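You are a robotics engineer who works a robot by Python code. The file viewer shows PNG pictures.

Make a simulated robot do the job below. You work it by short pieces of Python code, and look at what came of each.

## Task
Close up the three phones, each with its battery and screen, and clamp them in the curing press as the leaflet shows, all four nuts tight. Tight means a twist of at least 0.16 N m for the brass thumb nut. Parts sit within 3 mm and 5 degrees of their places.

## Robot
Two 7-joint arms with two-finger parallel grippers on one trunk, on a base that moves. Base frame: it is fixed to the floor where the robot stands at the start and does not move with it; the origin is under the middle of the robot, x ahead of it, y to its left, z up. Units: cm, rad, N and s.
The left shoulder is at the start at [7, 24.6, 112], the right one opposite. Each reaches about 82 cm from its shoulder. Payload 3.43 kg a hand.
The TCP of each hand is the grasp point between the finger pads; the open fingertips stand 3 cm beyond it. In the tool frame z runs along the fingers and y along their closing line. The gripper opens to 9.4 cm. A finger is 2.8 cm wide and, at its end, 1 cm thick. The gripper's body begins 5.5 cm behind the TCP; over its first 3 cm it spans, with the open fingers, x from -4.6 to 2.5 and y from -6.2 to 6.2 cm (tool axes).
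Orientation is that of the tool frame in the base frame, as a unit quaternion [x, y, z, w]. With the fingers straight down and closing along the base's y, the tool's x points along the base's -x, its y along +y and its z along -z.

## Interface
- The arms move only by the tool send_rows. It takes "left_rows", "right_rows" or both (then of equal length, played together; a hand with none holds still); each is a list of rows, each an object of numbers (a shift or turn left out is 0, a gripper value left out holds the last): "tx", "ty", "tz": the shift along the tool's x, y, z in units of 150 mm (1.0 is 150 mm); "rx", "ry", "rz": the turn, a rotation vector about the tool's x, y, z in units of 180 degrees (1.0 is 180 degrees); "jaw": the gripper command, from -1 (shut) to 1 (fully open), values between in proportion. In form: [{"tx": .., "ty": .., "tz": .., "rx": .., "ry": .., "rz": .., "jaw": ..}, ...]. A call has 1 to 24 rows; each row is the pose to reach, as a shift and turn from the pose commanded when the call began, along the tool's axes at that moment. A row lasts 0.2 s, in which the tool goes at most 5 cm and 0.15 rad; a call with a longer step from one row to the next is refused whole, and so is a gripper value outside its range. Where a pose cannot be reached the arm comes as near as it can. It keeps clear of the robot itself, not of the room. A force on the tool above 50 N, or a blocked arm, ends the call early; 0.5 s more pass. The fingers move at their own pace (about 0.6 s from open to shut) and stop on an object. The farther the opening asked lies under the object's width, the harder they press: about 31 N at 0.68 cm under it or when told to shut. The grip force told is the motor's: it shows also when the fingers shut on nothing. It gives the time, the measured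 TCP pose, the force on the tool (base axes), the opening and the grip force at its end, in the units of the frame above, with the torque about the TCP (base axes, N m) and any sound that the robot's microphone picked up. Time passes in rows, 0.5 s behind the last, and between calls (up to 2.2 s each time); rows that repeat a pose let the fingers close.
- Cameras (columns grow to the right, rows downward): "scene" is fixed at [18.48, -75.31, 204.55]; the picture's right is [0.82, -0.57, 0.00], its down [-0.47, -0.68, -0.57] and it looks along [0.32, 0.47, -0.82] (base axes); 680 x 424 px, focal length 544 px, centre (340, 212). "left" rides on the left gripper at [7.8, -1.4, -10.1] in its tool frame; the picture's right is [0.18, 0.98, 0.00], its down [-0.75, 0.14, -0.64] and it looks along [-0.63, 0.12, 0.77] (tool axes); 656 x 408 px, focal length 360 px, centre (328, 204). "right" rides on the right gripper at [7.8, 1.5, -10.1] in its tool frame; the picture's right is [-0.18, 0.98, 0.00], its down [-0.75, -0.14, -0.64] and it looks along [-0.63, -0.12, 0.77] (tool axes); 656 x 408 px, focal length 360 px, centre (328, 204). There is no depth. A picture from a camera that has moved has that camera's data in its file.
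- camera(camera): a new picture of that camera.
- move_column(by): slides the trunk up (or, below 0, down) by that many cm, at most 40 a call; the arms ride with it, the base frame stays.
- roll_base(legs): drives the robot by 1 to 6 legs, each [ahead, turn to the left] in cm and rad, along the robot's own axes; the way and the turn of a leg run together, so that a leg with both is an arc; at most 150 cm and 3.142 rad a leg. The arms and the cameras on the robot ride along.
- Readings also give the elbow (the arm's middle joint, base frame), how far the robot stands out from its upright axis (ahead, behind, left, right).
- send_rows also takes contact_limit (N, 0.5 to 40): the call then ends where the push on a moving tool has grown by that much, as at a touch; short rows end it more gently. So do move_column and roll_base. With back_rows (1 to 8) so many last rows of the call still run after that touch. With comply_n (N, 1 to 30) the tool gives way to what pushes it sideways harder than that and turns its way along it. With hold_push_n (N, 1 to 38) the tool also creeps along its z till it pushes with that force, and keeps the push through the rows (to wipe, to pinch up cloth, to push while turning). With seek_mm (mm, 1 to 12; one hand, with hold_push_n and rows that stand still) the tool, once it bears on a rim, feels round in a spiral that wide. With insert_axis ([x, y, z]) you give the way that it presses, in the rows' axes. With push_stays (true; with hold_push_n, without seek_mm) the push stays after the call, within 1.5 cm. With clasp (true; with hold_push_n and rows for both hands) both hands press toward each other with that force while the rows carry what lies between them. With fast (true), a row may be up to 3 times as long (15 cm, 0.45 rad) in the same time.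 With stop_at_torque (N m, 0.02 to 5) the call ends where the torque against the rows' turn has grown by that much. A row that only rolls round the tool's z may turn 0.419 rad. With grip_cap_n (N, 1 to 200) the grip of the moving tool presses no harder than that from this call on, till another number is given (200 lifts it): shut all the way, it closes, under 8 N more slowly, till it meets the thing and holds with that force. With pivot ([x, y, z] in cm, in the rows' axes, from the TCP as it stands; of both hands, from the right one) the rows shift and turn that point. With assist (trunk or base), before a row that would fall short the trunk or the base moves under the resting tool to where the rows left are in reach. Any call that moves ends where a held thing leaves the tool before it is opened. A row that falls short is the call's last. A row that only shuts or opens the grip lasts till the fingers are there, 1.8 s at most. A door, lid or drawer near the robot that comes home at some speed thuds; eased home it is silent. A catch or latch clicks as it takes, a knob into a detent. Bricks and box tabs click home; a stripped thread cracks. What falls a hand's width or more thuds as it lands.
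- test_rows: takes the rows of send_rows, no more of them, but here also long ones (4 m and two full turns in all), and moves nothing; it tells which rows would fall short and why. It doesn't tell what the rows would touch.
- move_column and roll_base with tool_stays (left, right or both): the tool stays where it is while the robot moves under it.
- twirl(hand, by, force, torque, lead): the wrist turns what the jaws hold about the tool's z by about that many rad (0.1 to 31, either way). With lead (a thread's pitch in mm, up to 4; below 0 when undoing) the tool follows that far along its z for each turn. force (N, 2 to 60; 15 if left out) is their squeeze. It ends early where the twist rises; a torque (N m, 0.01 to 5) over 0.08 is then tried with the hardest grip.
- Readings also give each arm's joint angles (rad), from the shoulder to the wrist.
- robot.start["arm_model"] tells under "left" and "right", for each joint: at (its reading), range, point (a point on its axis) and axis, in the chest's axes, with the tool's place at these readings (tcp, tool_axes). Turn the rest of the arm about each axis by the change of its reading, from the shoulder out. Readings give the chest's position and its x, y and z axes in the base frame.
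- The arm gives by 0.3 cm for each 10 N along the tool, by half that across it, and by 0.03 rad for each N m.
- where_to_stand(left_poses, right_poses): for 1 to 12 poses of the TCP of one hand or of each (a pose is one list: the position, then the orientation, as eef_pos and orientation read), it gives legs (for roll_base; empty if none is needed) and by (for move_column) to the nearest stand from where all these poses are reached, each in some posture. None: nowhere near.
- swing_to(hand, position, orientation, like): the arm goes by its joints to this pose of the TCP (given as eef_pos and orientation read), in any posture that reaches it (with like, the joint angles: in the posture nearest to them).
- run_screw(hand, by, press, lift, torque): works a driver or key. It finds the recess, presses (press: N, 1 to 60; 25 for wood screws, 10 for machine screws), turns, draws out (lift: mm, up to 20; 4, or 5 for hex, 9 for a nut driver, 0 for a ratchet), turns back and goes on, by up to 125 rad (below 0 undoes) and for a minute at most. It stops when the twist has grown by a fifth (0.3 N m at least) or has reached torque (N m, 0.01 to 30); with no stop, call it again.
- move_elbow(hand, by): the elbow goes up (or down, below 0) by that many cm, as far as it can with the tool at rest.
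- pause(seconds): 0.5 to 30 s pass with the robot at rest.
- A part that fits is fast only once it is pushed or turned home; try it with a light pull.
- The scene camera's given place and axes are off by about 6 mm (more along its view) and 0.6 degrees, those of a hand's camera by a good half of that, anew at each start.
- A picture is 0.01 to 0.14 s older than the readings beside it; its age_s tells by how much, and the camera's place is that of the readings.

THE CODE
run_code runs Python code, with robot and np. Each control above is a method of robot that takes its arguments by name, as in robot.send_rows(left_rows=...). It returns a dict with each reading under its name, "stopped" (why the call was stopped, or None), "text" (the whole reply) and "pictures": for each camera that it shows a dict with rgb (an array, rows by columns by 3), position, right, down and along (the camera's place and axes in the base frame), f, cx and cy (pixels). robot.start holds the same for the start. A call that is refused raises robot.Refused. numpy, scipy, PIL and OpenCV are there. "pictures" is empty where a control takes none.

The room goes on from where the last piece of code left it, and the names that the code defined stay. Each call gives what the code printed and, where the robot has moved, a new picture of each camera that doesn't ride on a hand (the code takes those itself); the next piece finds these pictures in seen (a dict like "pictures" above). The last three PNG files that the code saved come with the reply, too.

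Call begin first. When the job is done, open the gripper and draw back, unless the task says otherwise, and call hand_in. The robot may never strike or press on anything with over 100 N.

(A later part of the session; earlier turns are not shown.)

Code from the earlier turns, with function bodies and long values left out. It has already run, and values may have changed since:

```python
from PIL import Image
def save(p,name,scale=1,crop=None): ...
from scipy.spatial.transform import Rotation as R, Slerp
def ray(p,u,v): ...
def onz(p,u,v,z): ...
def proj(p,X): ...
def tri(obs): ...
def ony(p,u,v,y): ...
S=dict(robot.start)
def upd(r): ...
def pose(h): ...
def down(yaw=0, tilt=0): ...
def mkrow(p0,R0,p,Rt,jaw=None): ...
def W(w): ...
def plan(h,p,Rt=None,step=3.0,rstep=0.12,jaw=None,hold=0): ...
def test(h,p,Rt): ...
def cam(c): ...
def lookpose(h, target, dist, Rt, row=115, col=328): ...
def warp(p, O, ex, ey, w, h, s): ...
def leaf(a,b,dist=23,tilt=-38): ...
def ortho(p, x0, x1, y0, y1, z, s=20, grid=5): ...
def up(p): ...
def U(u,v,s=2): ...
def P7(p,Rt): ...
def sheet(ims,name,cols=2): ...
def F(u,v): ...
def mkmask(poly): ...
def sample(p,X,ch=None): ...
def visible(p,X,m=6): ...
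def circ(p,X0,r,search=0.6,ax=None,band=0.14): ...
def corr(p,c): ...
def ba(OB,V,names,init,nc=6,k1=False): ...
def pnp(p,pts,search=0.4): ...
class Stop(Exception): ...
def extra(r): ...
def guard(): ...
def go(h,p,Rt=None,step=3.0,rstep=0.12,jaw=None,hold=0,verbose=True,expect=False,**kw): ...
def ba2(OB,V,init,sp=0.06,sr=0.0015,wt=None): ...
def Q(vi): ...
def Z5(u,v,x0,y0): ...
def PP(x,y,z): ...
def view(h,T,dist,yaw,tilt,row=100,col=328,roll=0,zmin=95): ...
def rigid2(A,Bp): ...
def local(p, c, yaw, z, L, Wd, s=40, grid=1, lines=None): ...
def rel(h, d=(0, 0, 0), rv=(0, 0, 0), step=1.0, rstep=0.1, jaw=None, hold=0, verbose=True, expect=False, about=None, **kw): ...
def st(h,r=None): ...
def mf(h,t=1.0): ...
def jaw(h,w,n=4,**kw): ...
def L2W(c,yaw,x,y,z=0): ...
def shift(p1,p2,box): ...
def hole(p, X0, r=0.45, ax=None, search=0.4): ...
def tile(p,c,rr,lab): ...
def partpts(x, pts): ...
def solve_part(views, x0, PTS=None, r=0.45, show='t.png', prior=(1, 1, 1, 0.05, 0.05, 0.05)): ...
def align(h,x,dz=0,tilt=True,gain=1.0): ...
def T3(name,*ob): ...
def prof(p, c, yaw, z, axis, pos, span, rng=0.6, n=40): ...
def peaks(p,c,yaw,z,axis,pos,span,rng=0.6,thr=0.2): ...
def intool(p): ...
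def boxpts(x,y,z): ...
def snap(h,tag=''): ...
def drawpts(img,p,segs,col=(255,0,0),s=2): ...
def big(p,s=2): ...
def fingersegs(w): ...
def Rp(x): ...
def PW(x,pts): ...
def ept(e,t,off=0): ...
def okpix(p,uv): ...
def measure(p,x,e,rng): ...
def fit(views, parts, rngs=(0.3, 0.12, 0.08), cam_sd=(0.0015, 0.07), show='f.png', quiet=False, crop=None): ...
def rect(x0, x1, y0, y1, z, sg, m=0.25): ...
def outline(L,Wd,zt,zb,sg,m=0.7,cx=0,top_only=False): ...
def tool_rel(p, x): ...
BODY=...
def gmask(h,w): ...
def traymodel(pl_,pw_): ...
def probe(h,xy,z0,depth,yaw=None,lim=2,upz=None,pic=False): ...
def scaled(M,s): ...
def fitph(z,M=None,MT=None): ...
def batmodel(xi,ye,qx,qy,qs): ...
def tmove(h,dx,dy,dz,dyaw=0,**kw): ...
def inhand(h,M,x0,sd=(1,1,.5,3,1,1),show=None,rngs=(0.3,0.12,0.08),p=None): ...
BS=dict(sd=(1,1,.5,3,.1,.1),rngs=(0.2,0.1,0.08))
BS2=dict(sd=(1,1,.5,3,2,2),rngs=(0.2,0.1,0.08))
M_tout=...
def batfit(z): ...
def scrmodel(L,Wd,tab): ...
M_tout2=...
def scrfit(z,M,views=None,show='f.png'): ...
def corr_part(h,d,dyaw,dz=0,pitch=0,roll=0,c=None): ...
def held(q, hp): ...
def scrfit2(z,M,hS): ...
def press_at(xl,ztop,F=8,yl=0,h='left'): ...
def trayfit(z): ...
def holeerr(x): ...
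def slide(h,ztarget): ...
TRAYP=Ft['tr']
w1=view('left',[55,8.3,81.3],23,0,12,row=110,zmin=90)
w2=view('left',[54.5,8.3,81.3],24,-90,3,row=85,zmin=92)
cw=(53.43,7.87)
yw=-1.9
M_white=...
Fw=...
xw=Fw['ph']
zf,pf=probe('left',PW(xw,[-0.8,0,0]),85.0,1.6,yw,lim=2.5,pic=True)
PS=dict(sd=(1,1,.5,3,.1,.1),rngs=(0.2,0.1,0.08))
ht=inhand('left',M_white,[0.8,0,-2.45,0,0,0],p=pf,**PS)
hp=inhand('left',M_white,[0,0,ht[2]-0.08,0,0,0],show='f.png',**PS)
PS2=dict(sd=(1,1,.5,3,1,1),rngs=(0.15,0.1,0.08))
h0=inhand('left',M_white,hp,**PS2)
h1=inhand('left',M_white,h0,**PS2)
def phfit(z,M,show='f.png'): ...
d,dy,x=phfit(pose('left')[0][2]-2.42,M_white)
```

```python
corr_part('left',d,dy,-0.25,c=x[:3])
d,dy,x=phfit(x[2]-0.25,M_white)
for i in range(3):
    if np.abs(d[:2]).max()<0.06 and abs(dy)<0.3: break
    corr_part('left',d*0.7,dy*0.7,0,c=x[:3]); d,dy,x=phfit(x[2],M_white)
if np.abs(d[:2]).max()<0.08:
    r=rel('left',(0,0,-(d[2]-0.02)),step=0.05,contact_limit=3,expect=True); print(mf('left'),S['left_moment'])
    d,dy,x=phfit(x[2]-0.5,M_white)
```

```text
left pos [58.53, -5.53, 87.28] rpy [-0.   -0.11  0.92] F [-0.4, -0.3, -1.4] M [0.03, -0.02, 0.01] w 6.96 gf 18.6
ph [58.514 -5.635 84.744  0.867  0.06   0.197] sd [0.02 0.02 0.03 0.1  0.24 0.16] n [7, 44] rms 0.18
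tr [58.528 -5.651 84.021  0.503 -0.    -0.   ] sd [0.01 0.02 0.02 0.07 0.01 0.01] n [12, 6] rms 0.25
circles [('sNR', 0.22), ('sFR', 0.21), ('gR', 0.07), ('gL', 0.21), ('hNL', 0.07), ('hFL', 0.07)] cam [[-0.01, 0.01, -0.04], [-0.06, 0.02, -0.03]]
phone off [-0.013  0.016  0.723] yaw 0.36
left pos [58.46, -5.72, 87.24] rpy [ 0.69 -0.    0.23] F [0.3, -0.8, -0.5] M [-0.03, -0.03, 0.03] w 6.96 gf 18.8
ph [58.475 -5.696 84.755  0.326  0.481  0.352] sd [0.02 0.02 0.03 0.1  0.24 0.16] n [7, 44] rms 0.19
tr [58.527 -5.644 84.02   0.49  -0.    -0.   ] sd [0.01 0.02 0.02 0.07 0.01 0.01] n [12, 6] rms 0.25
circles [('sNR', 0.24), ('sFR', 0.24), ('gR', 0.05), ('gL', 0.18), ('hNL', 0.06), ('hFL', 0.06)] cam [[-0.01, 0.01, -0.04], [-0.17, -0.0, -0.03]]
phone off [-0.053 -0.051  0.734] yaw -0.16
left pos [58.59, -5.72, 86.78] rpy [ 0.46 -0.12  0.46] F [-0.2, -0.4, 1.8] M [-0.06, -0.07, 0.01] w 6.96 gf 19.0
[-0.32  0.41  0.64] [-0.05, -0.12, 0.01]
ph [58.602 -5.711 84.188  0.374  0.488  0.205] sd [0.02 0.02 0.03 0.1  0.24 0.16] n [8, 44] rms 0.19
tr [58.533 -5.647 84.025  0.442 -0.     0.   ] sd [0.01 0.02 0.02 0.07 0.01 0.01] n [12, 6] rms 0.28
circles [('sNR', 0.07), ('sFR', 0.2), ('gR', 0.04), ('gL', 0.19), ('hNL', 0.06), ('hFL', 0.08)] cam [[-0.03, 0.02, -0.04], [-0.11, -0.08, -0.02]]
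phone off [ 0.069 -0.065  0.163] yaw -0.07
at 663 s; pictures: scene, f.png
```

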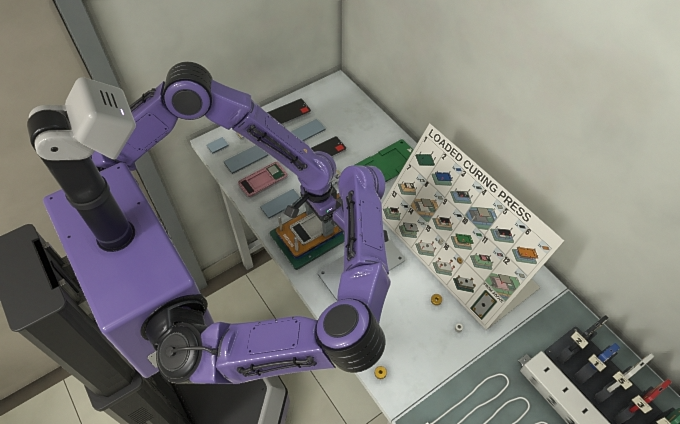

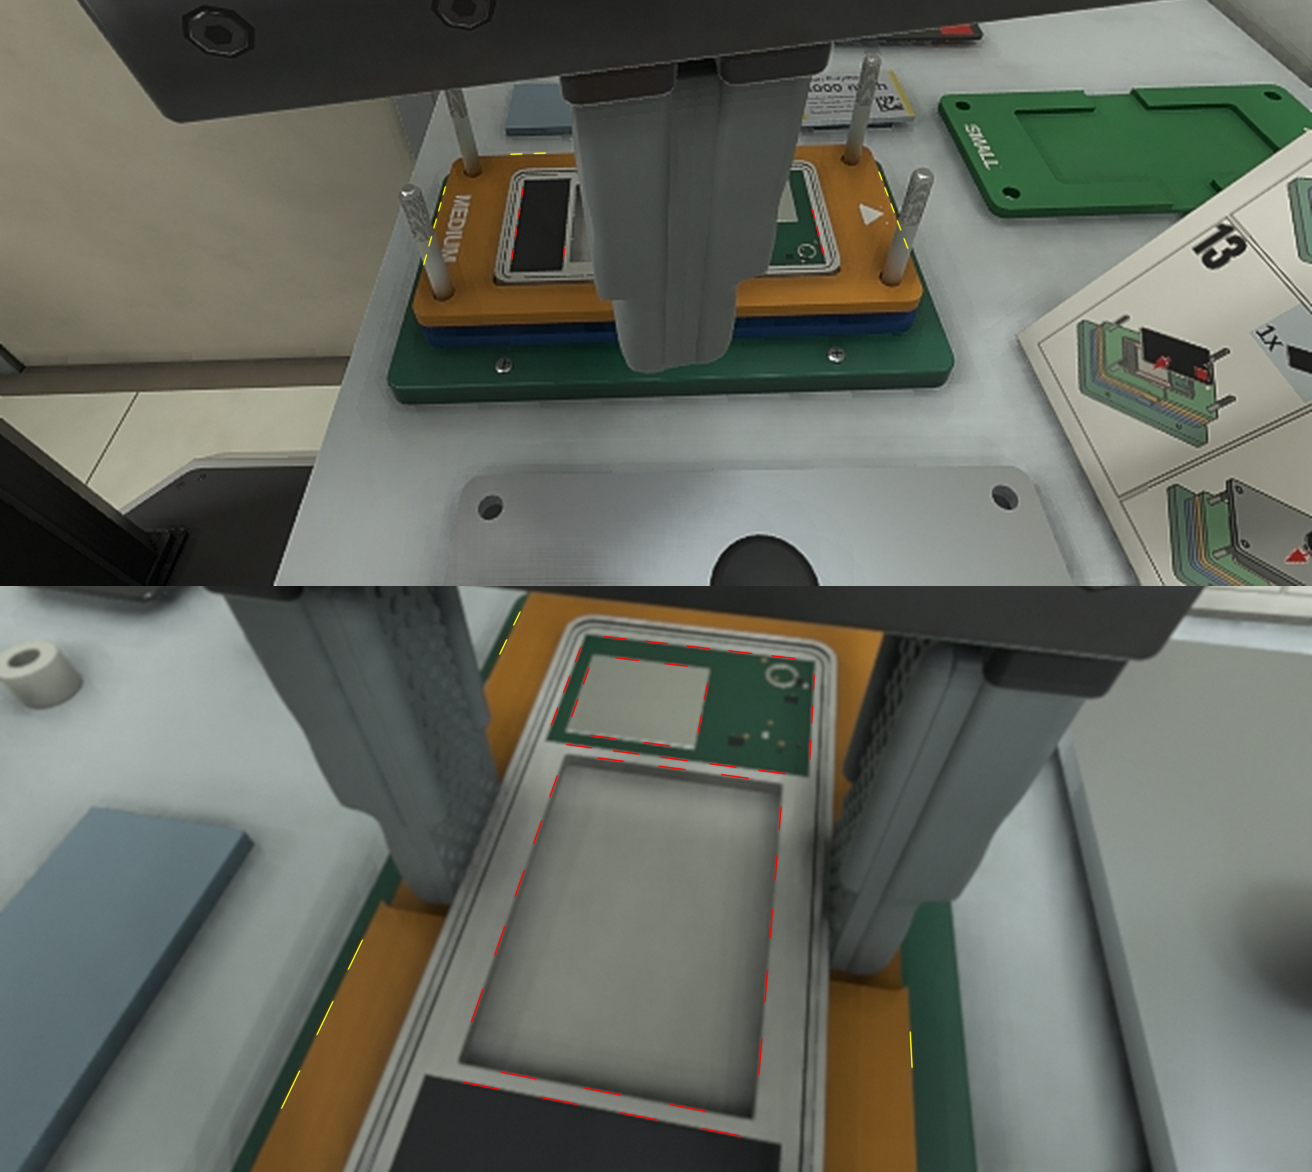

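```python
jaw('left',8.0,grip_cap_n=200)
rel('left',(0,0,3),step=0.7,hold=1)
d,dy,x=phfit(84.12,M_white); PH=x*[1,1,1,1,0,0]
rel('left',(0,0,8),step=2,verbose=False)
go('right',[58.5,-32,102],down(100,-8),step=2,verbose=False)
go('left',[68,8,98],down(45),verbose=False)
go('left',[70.3,7.5,95],down(90),jaw=1,hold=3)
c1=snap('left'); save(up(c1),'a.png',2); save(local(c1,(70.5,7.2),0,81.12,11,9,80),'b.png')
```

```text
left pos [58.44, -5.62, 86.55] rpy [0.23 0.11 0.46] F [0.0, -0.1, 1.5] M [-0.01, 0.01, -0.01] w 7.99 gf 0.1
left pos [58.59, -5.58, 89.58] rpy [0.23 0.11 0.46] F [0.0, -0.7, 0.7] M [0.0, -0.03, -0.03] w 7.99 gf 0.1
ph [58.602 -5.698 84.163  0.403 -0.058  0.183] sd [0.02 0.02 0.03 0.11 0.28 0.19] n [7, 42] rms 0.17
tr [58.528 -5.648 84.022  0.423  0.     0.   ] sd [0.01 0.02 0.02 0.07 0.01 0.01] n [12, 14] rms 0.29
circles [('sNR', 0.15), ('sFR', 0.17), ('gR', 0.05), ('gL', 0.17), ('hNL', 0.06), ('hFL', 0.05)] cam [[-0.02, 0.02, -0.04], [-0.11, 0.04, 0.01]]
phone off [ 0.074 -0.05   0.141] yaw -0.02
left pos [70.36, 7.35, 94.86] rpy [-0.08 -0.57 89.84] F [0.0, 0.2, 0.5] M [0.0, -0.01, -0.07] w 9.34 gf 0.0
at 673 s; pictures: scene, f.png, a.png, b.png
```

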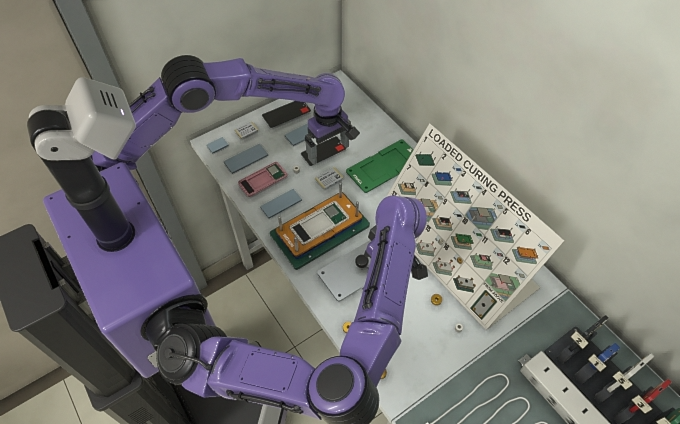

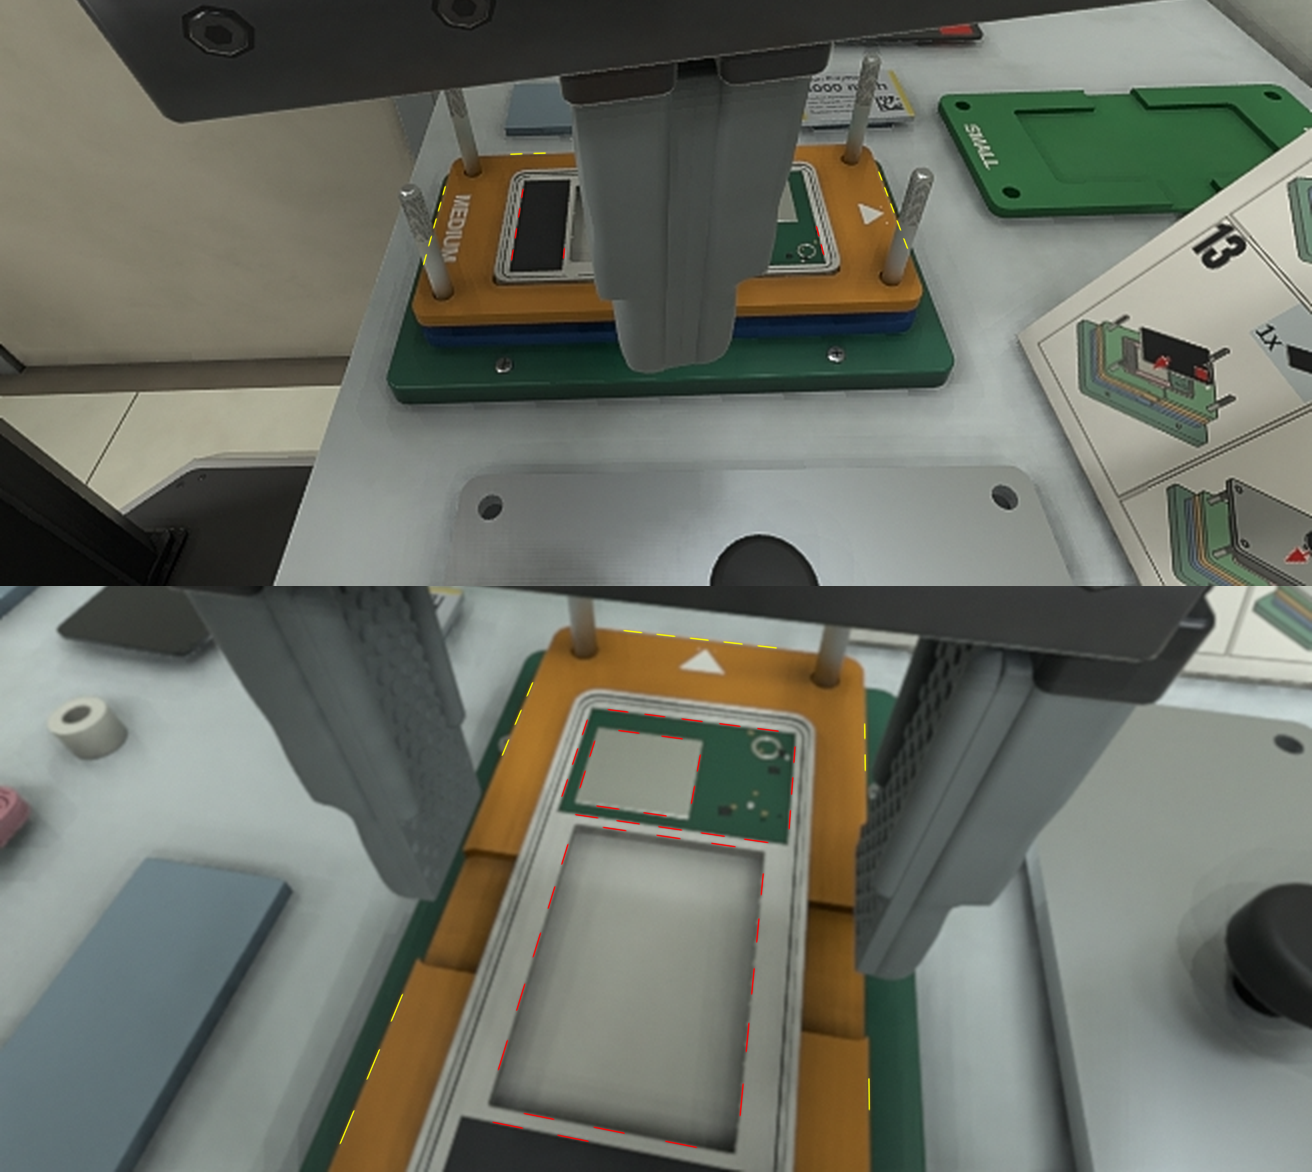

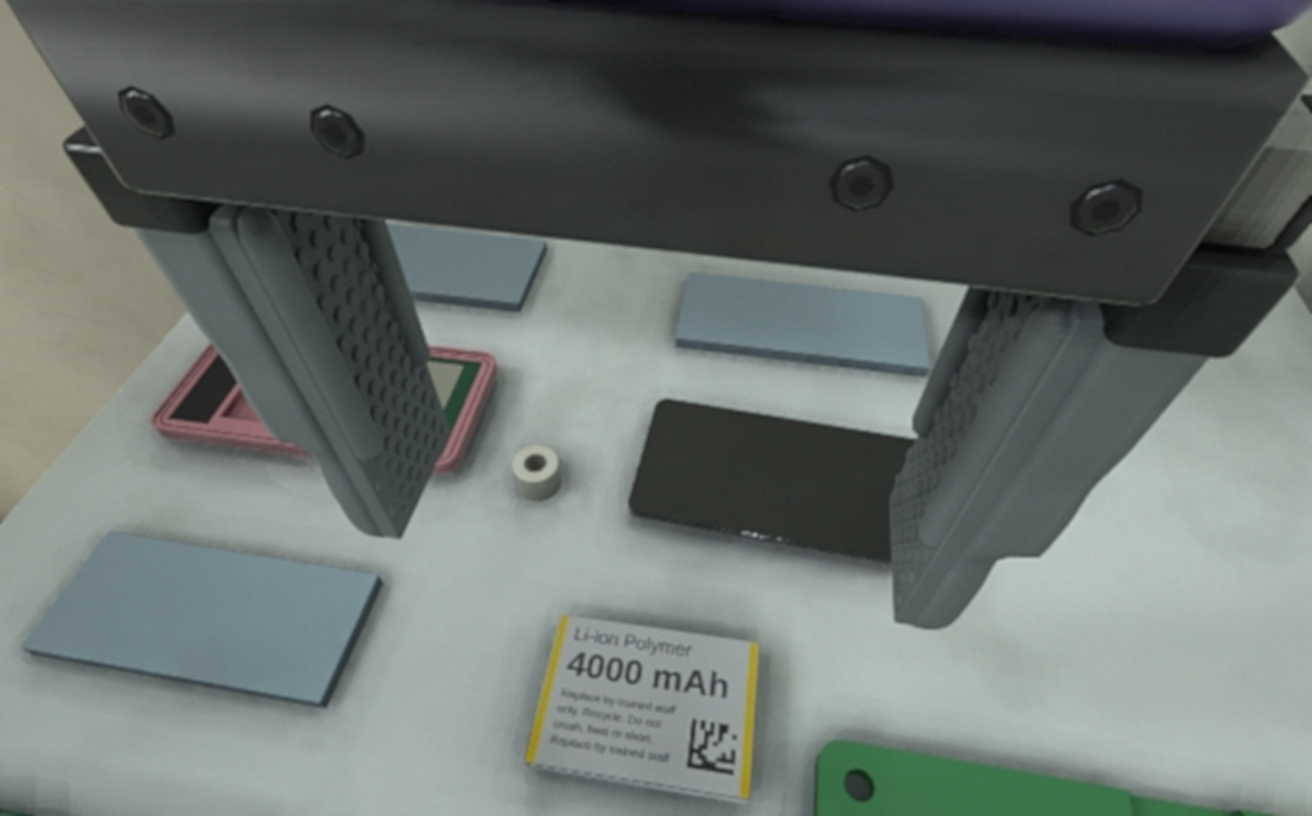

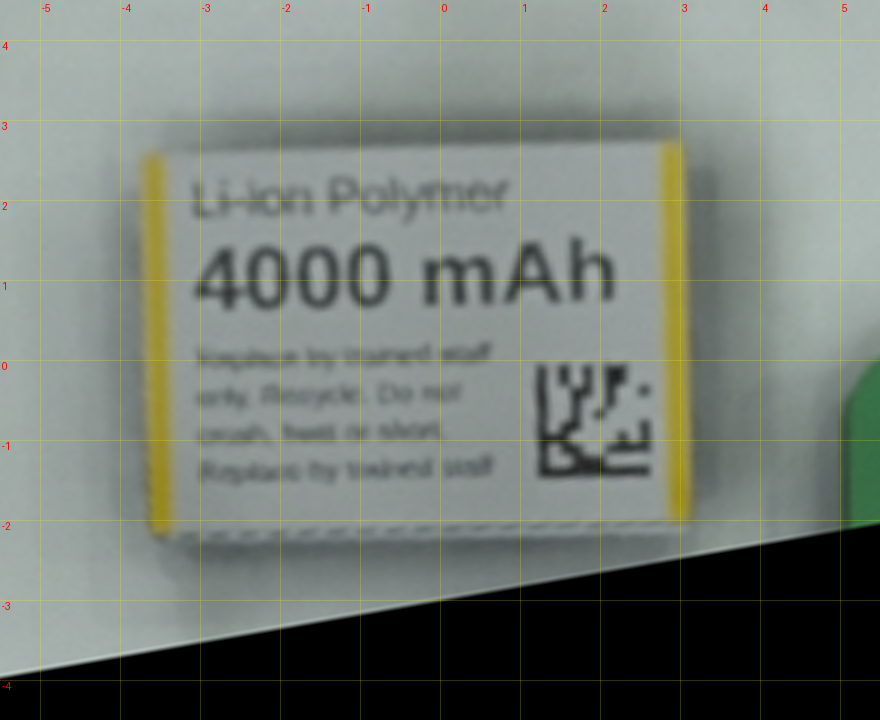

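```python
cb=(70.2,7.5); yb=1.6
jaw('left',0.4)
go('left',[*cb,90],down(90+yb),step=1,contact_limit=4,verbose=False)
go('left',[*cb,85.2],down(90+yb),step=0.5,contact_limit=4,verbose=False)
zb,pb=probe('left',cb,85.0,1.3,90+yb,lim=2.5,pic=True)
go('left',[*cb,85.6],down(90+yb),jaw=W(7.7),hold=5)
c3=snap('left')
for ax,pos,span in [('y',2.35,(3.18,3.3)),('y',-2.35,(3.18,3.3)),('y',2.35,(-3.3,-3.18)),('y',-2.35,(-3.3,-3.18)),('x',3.2,(-2,2)),('x',-3.2,(-2,2)),('x',1.45,(-1.6,-0.5)),('y',-1.8,(1.6,2.7))]:
    print(' ',ax,pos,peaks(c3,cb,yb,81.12,ax,pos,span,0.4,2))
save(local(c3,cb,yb,81.12,9,7,100),'b.png')
```

```text
left pos [70.38, 7.39, 94.83] rpy [ 0.16 -0.16 89.68] F [1.0, -0.7, -0.6] M [0.01, 0.02, -0.01] w 0.33 gf 0.0
['stopped in row 19 (left hand): the force on the tool changed by as much as was asked; the commanded pose now l']
touch [70.14, 7.47, 84.06] [-0.07  0.23  0.9 ]
left pos [70.19, 7.47, 85.59] rpy [ 0.16 -0.   91.3 ] F [0.2, -0.6, 0.2] M [-0.02, -0.02, -0.03] w 7.69 gf 0.0
  y 2.35 [(2.24, 4.2)]
  y -2.35 [(-2.45, 7.4)]
  y 2.35 [(2.32, 6.9)]
  y -2.35 [(-2.5, 3.3), (-2.42, -7.2)]
  x 3.2 [(2.87, 2.9), (3.11, -7.5), (3.33, 5.7), (3.38, -5.7)]
  x -3.2 [(-3.37, -5.6), (-3.14, 6.5)]
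  x 1.45 [(1.47, -17.3), (1.59, 15.6), (1.75, -7.7)]
  y -1.8 [(-1.86, -19.6), (-1.76, 13.4), (-1.56, -5.8), (-1.47, 5.1)]
at 687 s; pictures: scene, b.png
```

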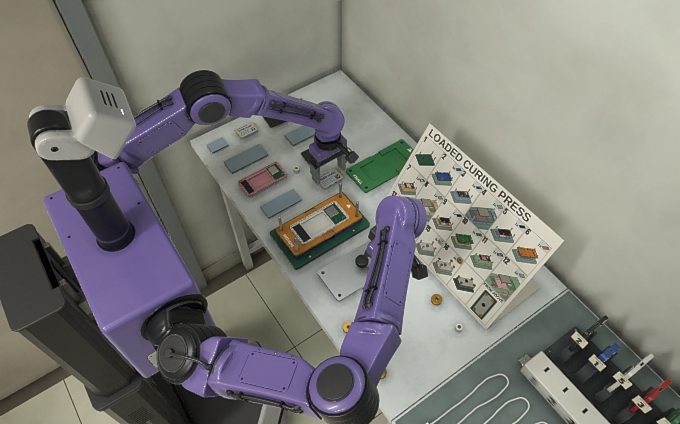

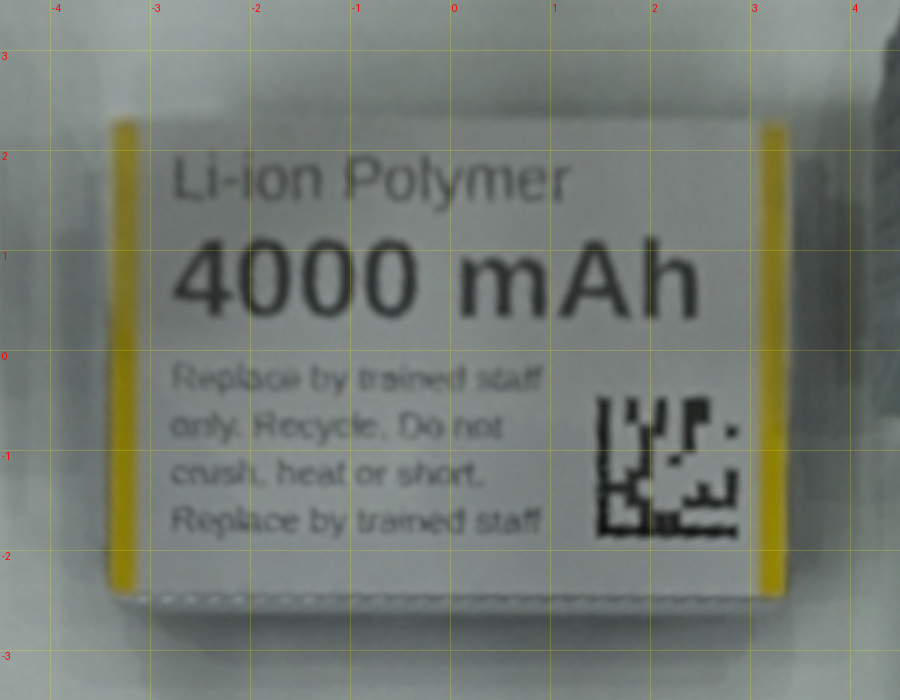

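```python
M_b40=scaled(batmodel(3.125,2.36,1.485,-1.77,1.41),1.005)
def batgrip(M,pb,depth=0.36):
    ht=inhand('left',M,[0,0,-2.9,-90,0,0],p=pb,**BS)
    hb=inhand('left',M,[0,0,-4.45,-90,0,0],**BS)
    tmove('left',hb[0],hb[1]-0.05,0,hb[3]+90.15,hold=2,verbose=False)
    tmove('left',0,0,hb[2]-ht[2]-depth,step=0.25,contact_limit=3,hold=2)
    hb=inhand('left',M,[0,0,ht[2]+depth,-90,0,0],**BS)
    e=hb[2]-ht[2]-depth
    if abs(e)>0.05:
        tmove('left',0,hb[1]-0.05,e,hold=2,verbose=False); hb=inhand('left',M,hb,**BS)
    print('depth',hb[2]-ht[2]); assert 0.28<hb[2]-ht[2]<0.5
    jaw('left',0,n=8,grip_cap_n=10)
    hb=inhand('left',M,hb,**BS)
    rel('left',(0,0,0.6),step=0.15,hold=1,verbose=False); print(mf('left',2))
    h1=inhand('left',M,hb,**BS2); assert abs(h1[2]-hb[2])<0.04
    return hb
hb=batgrip(M_b40,pb)
rel('left',(0,0,4),step=0.6,verbose=False); inhand('left',M_b40,hb,**BS2)
go('left',[64,6,95.5],down(90.4),step=1.0,verbose=False)
BAYX=-0.818; BAY=PW(PH,[BAYX,0,0]); MB=M_b40; MP2=M_white[:10]+M_white[11:12]
go('left',[BAY[0]+0.05,BAY[1],95],down(90.4),step=1.0,hold=2)
inhand('left',M_b40,hb,**BS2)
rel('left',(0,0,-7.0),step=0.5,contact_limit=3,hold=1)
d,F_=batfit(pose('left')[0][2]+hb[2])
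```

```text
in hand [  0.097   0.05   -2.97  -90.496  -0.002   0.005] n 11 rms 0.09
in hand [  0.055   0.035  -4.457 -89.994  -0.014   0.008] n 15 rms 0.21
left pos [70.21, 7.6, 83.81] rpy [ 0.16 -0.   91.3 ] F [-0.3, 0.2, -0.9] M [0.0, 0.02, 0.0] w 7.69 gf 0.1
in hand [  0.01    0.089  -2.65  -89.926  -0.003  -0.001] n 15 rms 0.15
depth 0.32035415789082355
left pos [70.24, 7.58, 83.79] rpy [ 0.32 -0.   91.3 ] F [-0.6, 0.2, 0.6] M [-0.01, 0.01, -0.04] w 6.73 gf 9.0
in hand [  0.012   0.061  -2.626 -90.082   0.      0.   ] n 11 rms 0.07
[-0.16  0.08 -0.46]
in hand [  0.021   0.059  -2.638 -90.016   0.345   0.081] n 11 rms 0.06
in hand [  0.02    0.056  -2.646 -89.893  -0.26    0.624] n 11 rms 0.23
left pos [57.71, -5.58, 95.19] rpy [ 0.32  0.16 90.32] F [0.6, 0.2, -0.9] M [0.01, 0.0, 0.0] w 6.73 gf 9.3
in hand [  0.069   0.053  -2.722 -90.134   0.312  -0.505] n 11 rms 0.27
left pos [57.71, -5.73, 87.98] rpy [ 0.41  0.24 90.24] F [-0.4, 0.0, -1.3] M [-0.01, -0.03, 0.05] w 6.73 gf 9.1
battery off [-0.052 -0.186  1.574] yaw -0.63 tilt [ 0.245 -0.186] rms 0.38
at 706 s; pictures: scene, f.png
```

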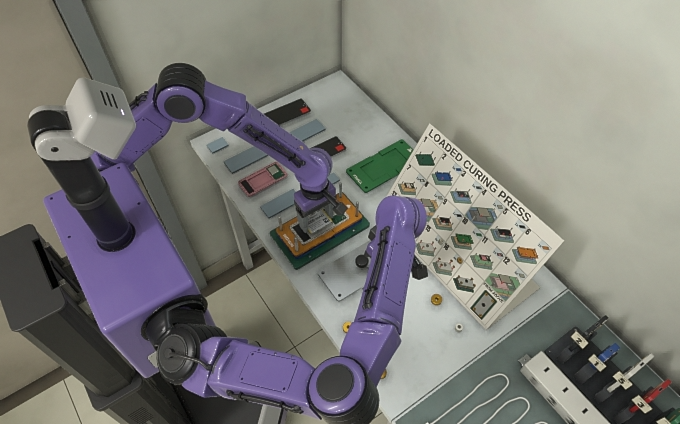

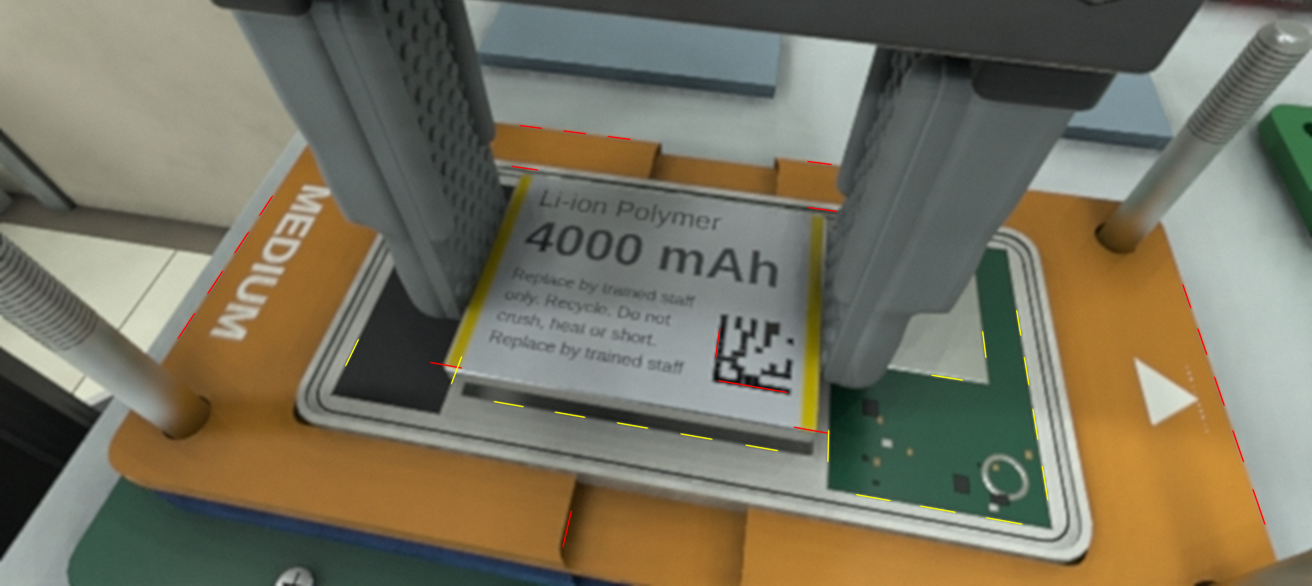

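```python
def batfit2(hb):
    a=snap('left'); a2=dict(a); a2['mask']=BODY['left']
    hb=inhand('left',MB,hb,p=a2,sd=(1,1,.5,3,1,1),rngs=(0.1,0.07,0.06))
    F_=fit([(a,[],['ph','tr'])],{'ph':(MP2,PH,[.03,.03,.03,.15,.01,.01]),'tr':(M_tout[:4],TRAYP*[1,1,1,1,0,0],[.02,.02,.02,.1,.01,.01])},rngs=(0.25,0.12,0.08),quiet=True)
    q=fit.last[2][0]; x=held(q,hb)
    d=Rp(F_['ph']).inv().apply(x[:3]-F_['ph'][:3])-[BAYX,0,0]; dy=x[3]-F_['ph'][3]; print('battery off',d,'yaw',round(dy,2),'tilt',x[4:],'rms',np.sqrt(np.mean(fit.last[1]**2)).round(2))
    im=np.array(Image.open('f.png')); im=np.vstack([np.zeros((230,im.shape[1],3),np.uint8),im])
    drawpts(im,q,[(PW(x,ept(e,e[2])),PW(x,ept(e,e[3]))) for e in MB],(0,0,255)); save(im[230:],'f.png')
    return d,dy,hb,x
MP2=[M_white[1],M_white[2],M_white[5],M_white[6],M_white[9],M_white[11]]
d,dy,hb,x=batfit2(np.array([0.05,0.055,-2.70,-90.05,0,0]))
```

```text
in hand [  0.014   0.062  -2.63  -90.077  -0.711   0.112] n 15 rms 0.22
battery off [-0.07  -0.044  1.166] yaw -0.15 tilt [-0.912  0.503] rms 0.1
at 706 s; pictures: f.png
```

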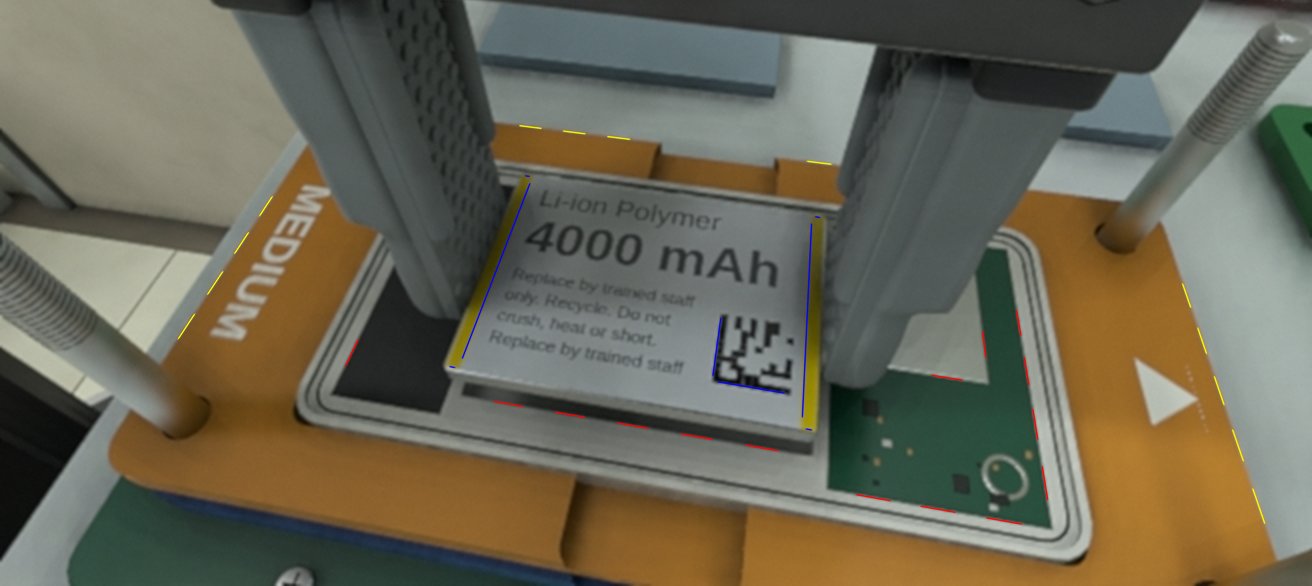

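```python
rel('left',(-d[0],-d[1],0.58-d[2]),step=0.3,hold=3)
d,dy,hb,x=batfit2(hb)
for i in range(3):
    if np.abs(d[:2]).max()<0.055: break
    rel('left',(-d[0]*0.7,-d[1]*0.7,0),hold=3); d,dy,hb,x=batfit2(hb)
if np.abs(d[:2]).max()<0.08:
    r=rel('left',(0,0,0.2-d[2]),step=0.04,contact_limit=2.5,expect=True)
    d,dy,hb,x=batfit2(hb)
```

```text
left pos [57.85, -5.53, 87.6] rpy [ 0.41  0.24 90.24] F [-0.4, 0.4, -0.9] M [-0.01, -0.01, -0.01] w 6.73 gf 8.9
in hand [  0.023   0.06   -2.626 -90.099  -0.238   0.265] n 15 rms 0.22
battery off [0.124 0.067 0.636] yaw -0.12 tilt [-0.523  0.601] rms 0.08
left pos [57.75, -5.61, 87.51] rpy [ 0.41  0.24 90.24] F [-0.2, 0.4, -0.2] M [0.0, -0.02, 0.02] w 6.73 gf 8.9
in hand [  0.026   0.06   -2.63  -90.087  -0.111   0.282] n 15 rms 0.22
battery off [-0.024 -0.034  0.673] yaw -0.17 tilt [-0.287  0.605] rms 0.12
left pos [57.61, -5.72, 87.24] rpy [ 0.41  0.24 90.24] F [0.3, -0.1, -1.0] M [0.02, 0.01, 0.01] w 6.73 gf 9.1
in hand [  0.026   0.06   -2.629 -90.086  -0.035   0.306] n 15 rms 0.22
battery off [-0.043  0.025  0.229] yaw -0.52 tilt [-0.312  0.635] rms 0.51
at 711 s; pictures: scene, f.png
```

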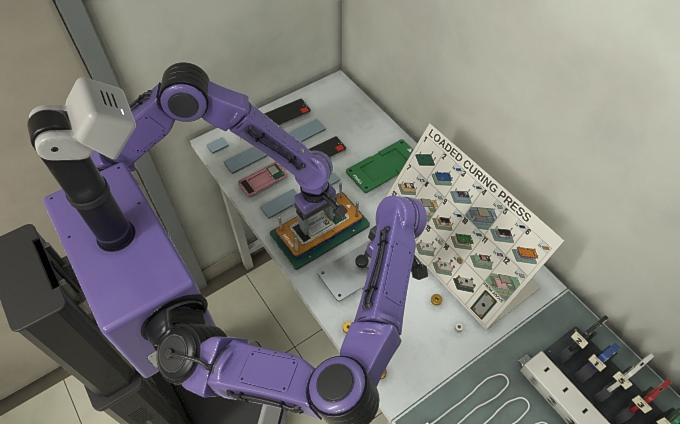

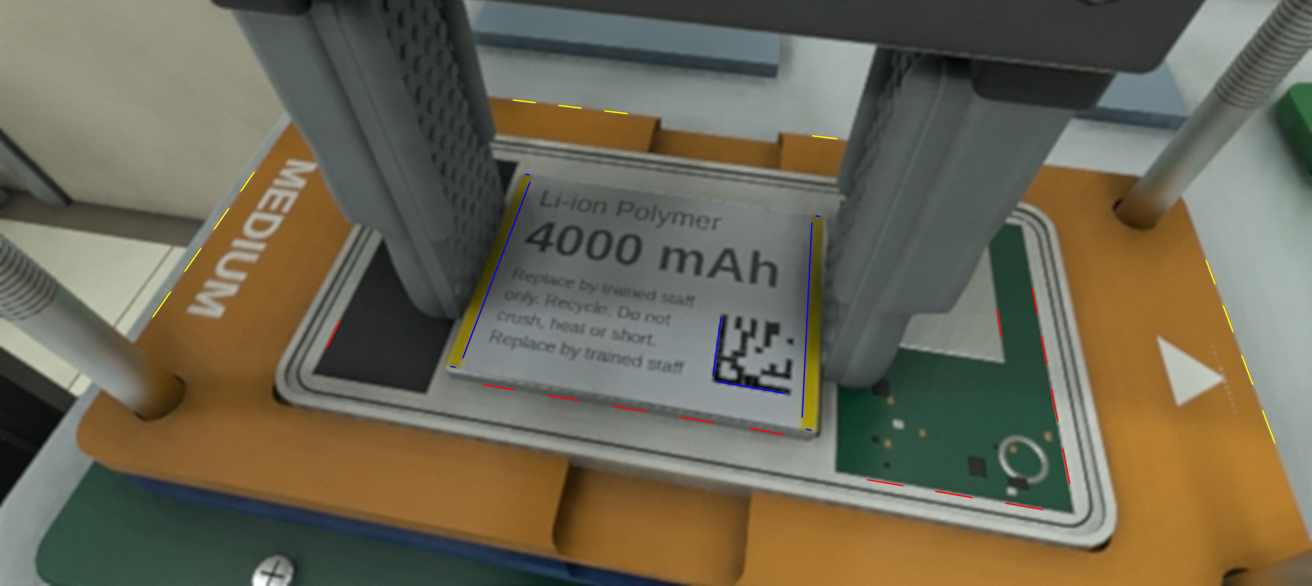

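```python
jaw('left',7.5,grip_cap_n=200)
rel('left',(0,0,1.5),step=0.5,hold=1)
def batcheck():
    a=snap('left')
    F_=fit([(a,[],['ba','ph','tr'])],{'ba':(MB,[BAY[0],BAY[1],PH[2]-0.1,PH[3],0,0],[1,1,.3,3,1,1]),'ph':(MP2[:5],PH,[.03,.03,.03,.15,.01,.01]),'tr':(M_tout[:4],TRAYP*[1,1,1,1,0,0],[.02,.02,.02,.1,.01,.01])},rngs=(0.13,0.08,0.06))
    print(Rp(F_['ph']).inv().apply(F_['ba'][:3]-F_['ph'][:3])-[BAYX,0,0]); return F_
F_=batcheck()
rel('left',(0,0,7),step=2,verbose=False)
go('left',[64,14,96],down(45),verbose=False)
go('left',[68,33,93],down(0),jaw=W(8.0),hold=3); print(S['left_elbow'],S['stands out'])
s1=snap('left'); save(up(s1),'a.png',2); save(local(s1,(73,37),0,81.06,20,17,50),'b.png')
```

```text
left pos [57.57, -5.7, 87.19] rpy [ 0.41  0.24 90.24] F [-0.8, 0.7, 1.3] M [0.01, 0.01, 0.06] w 7.56 gf 0.0
left pos [57.63, -5.79, 88.55] rpy [ 0.49  0.16 90.41] F [0.1, -0.2, -0.6] M [0.01, 0.02, 0.01] w 7.57 gf 0.0
ba [57.957 -5.58  84.005  0.894  0.219 -1.286] sd [0.04 0.08 0.08 0.31 0.98 0.76] n [8] rms 0.27
ph [58.566 -5.698 84.147  0.385  0.     0.   ] sd [0.02 0.03 0.03 0.15 0.01 0.01] n [3] rms 0.11
tr [58.536 -5.652 84.022  0.475  0.    -0.   ] sd [0.02 0.02 0.02 0.1  0.01 0.01] n [5] rms 0.13
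circles [] cam [[-0.06, -0.01, -0.01]]
[ 0.21   0.121 -0.142]
elbow guard 32.66 -> [36.66, 30.72, 127.88]
elbow guard 31.41 -> [37.26, 28.19, 128.71]
left pos [68.16, 32.84, 92.98] rpy [ 0.11  0.34 -0.11] F [0.2, -0.5, -0.1] M [-0.02, 0.05, -0.04] w 8.05 gf 0.1
[37.58, 30.88, 125.99] [63.9, 27.2, 46.5, 54.8]
at 723 s; pictures: scene, f.png, a.png, b.png
```

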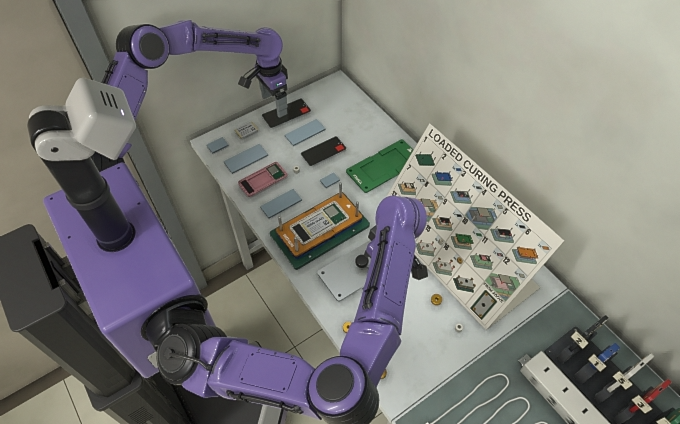

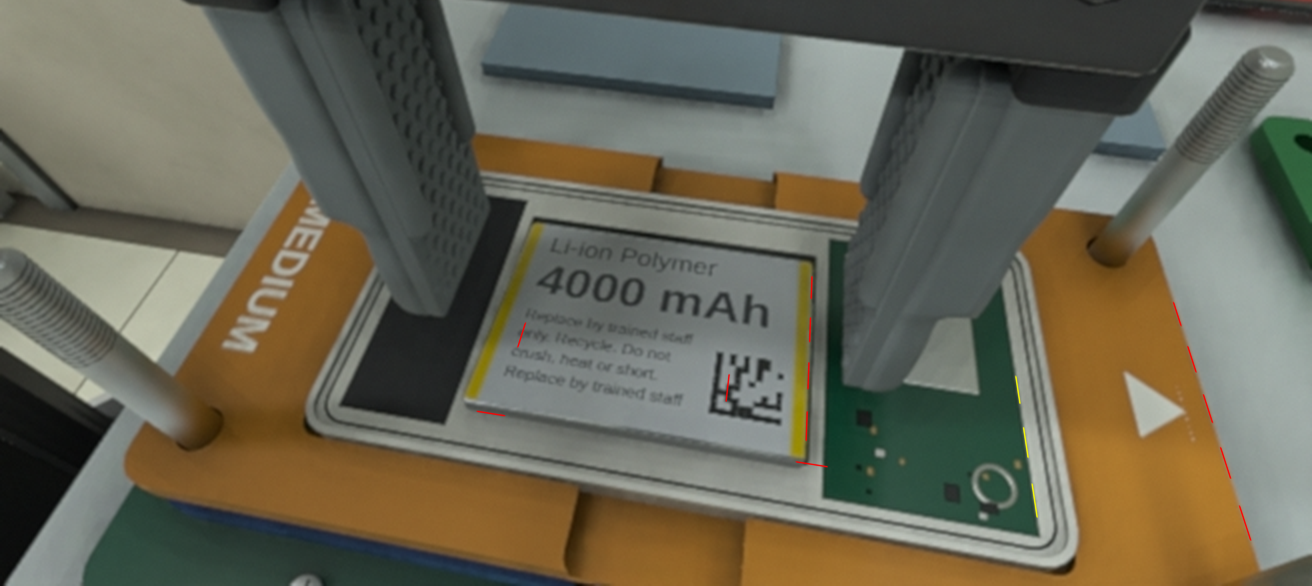

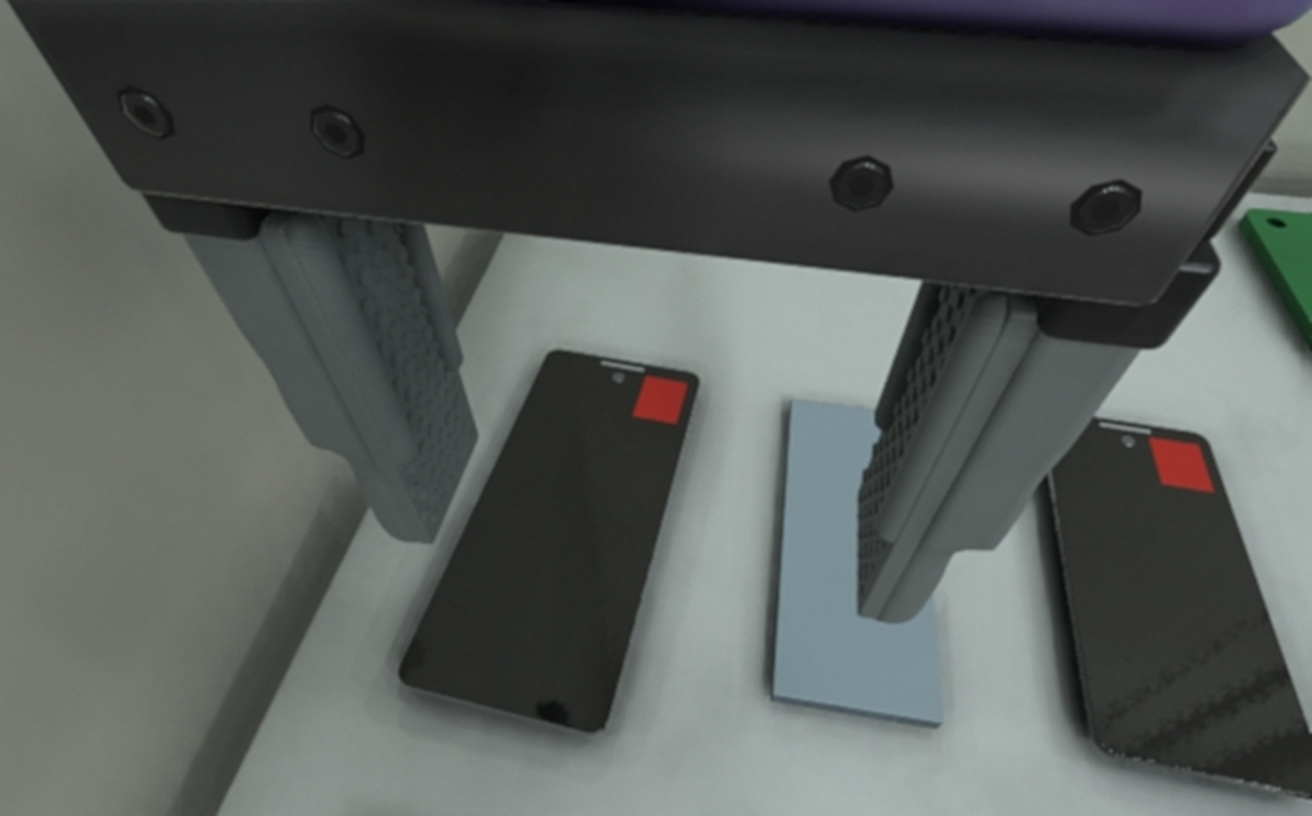

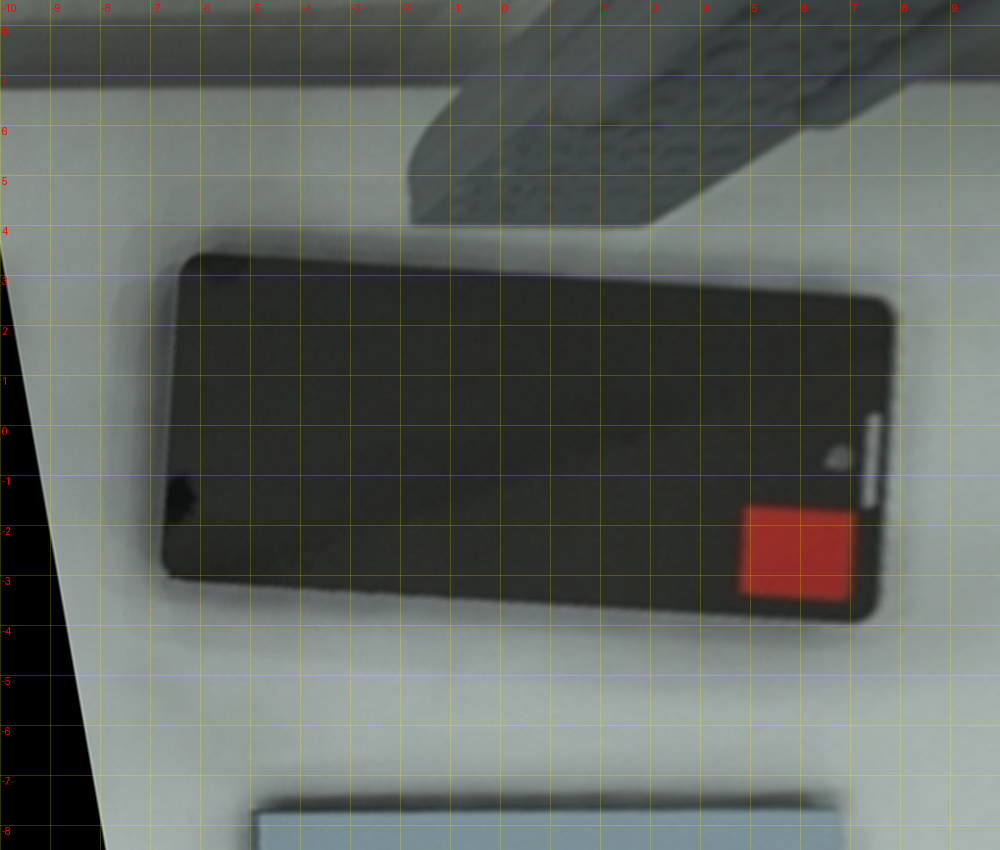

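```python
go('left',[64,14,96],down(45),verbose=False)
go('left',[BAY[0],BAY[1],95],down(90.4),jaw=1,verbose=False)
go('left',[BAY[0],BAY[1],89],down(90.4),step=1,hold=3)
a=snap('left')
F_=fit([(a,[],['ba','ph','tr'])],{'ba':(MB,[BAY[0],BAY[1]-0.1,PH[2]+0.05,PH[3],-4,0],[1,1,.3,3,4,2]),'ph':(MP2[:5],PH,[.03,.03,.03,.15,.01,.01]),'tr':(M_tout[:4],TRAYP*[1,1,1,1,0,0],[.02,.02,.02,.1,.01,.01])},rngs=(0.15,0.1,0.06))
print(Rp(F_['ph']).inv().apply(F_['ba'][:3]-F_['ph'][:3])-[BAYX,0,0])
save(local(fit.last[2][0],F_['ph'],F_['ph'][3],F_['ph'][2],12,8,100,grid=0,lines=[(-4.267,2.632,-2.448,2.448)]),'a.png')
```

```text
left pos [57.78, -5.73, 89.21] rpy [ 0.    0.   90.16] F [-0.5, 0.0, 1.1] M [0.0, 0.0, -0.01] w 9.39 gf 0.0
ba [57.706 -5.87  84.208  0.046 -2.615 -0.064] sd [0.02 0.03 0.04 0.27 0.53 0.61] n [13] rms 0.28
ph [58.567 -5.679 84.166  0.411 -0.     0.   ] sd [0.02 0.02 0.02 0.14 0.01 0.01] n [6] rms 0.09
tr [58.538 -5.654 84.008  0.434  0.    -0.   ] sd [0.02 0.02 0.02 0.09 0.01 0.01] n [14] rms 0.14
circles [] cam [[-0.02, -0.03, -0.1]]
[-0.045 -0.185  0.042]
at 731 s; pictures: scene, f.png, a.png
```

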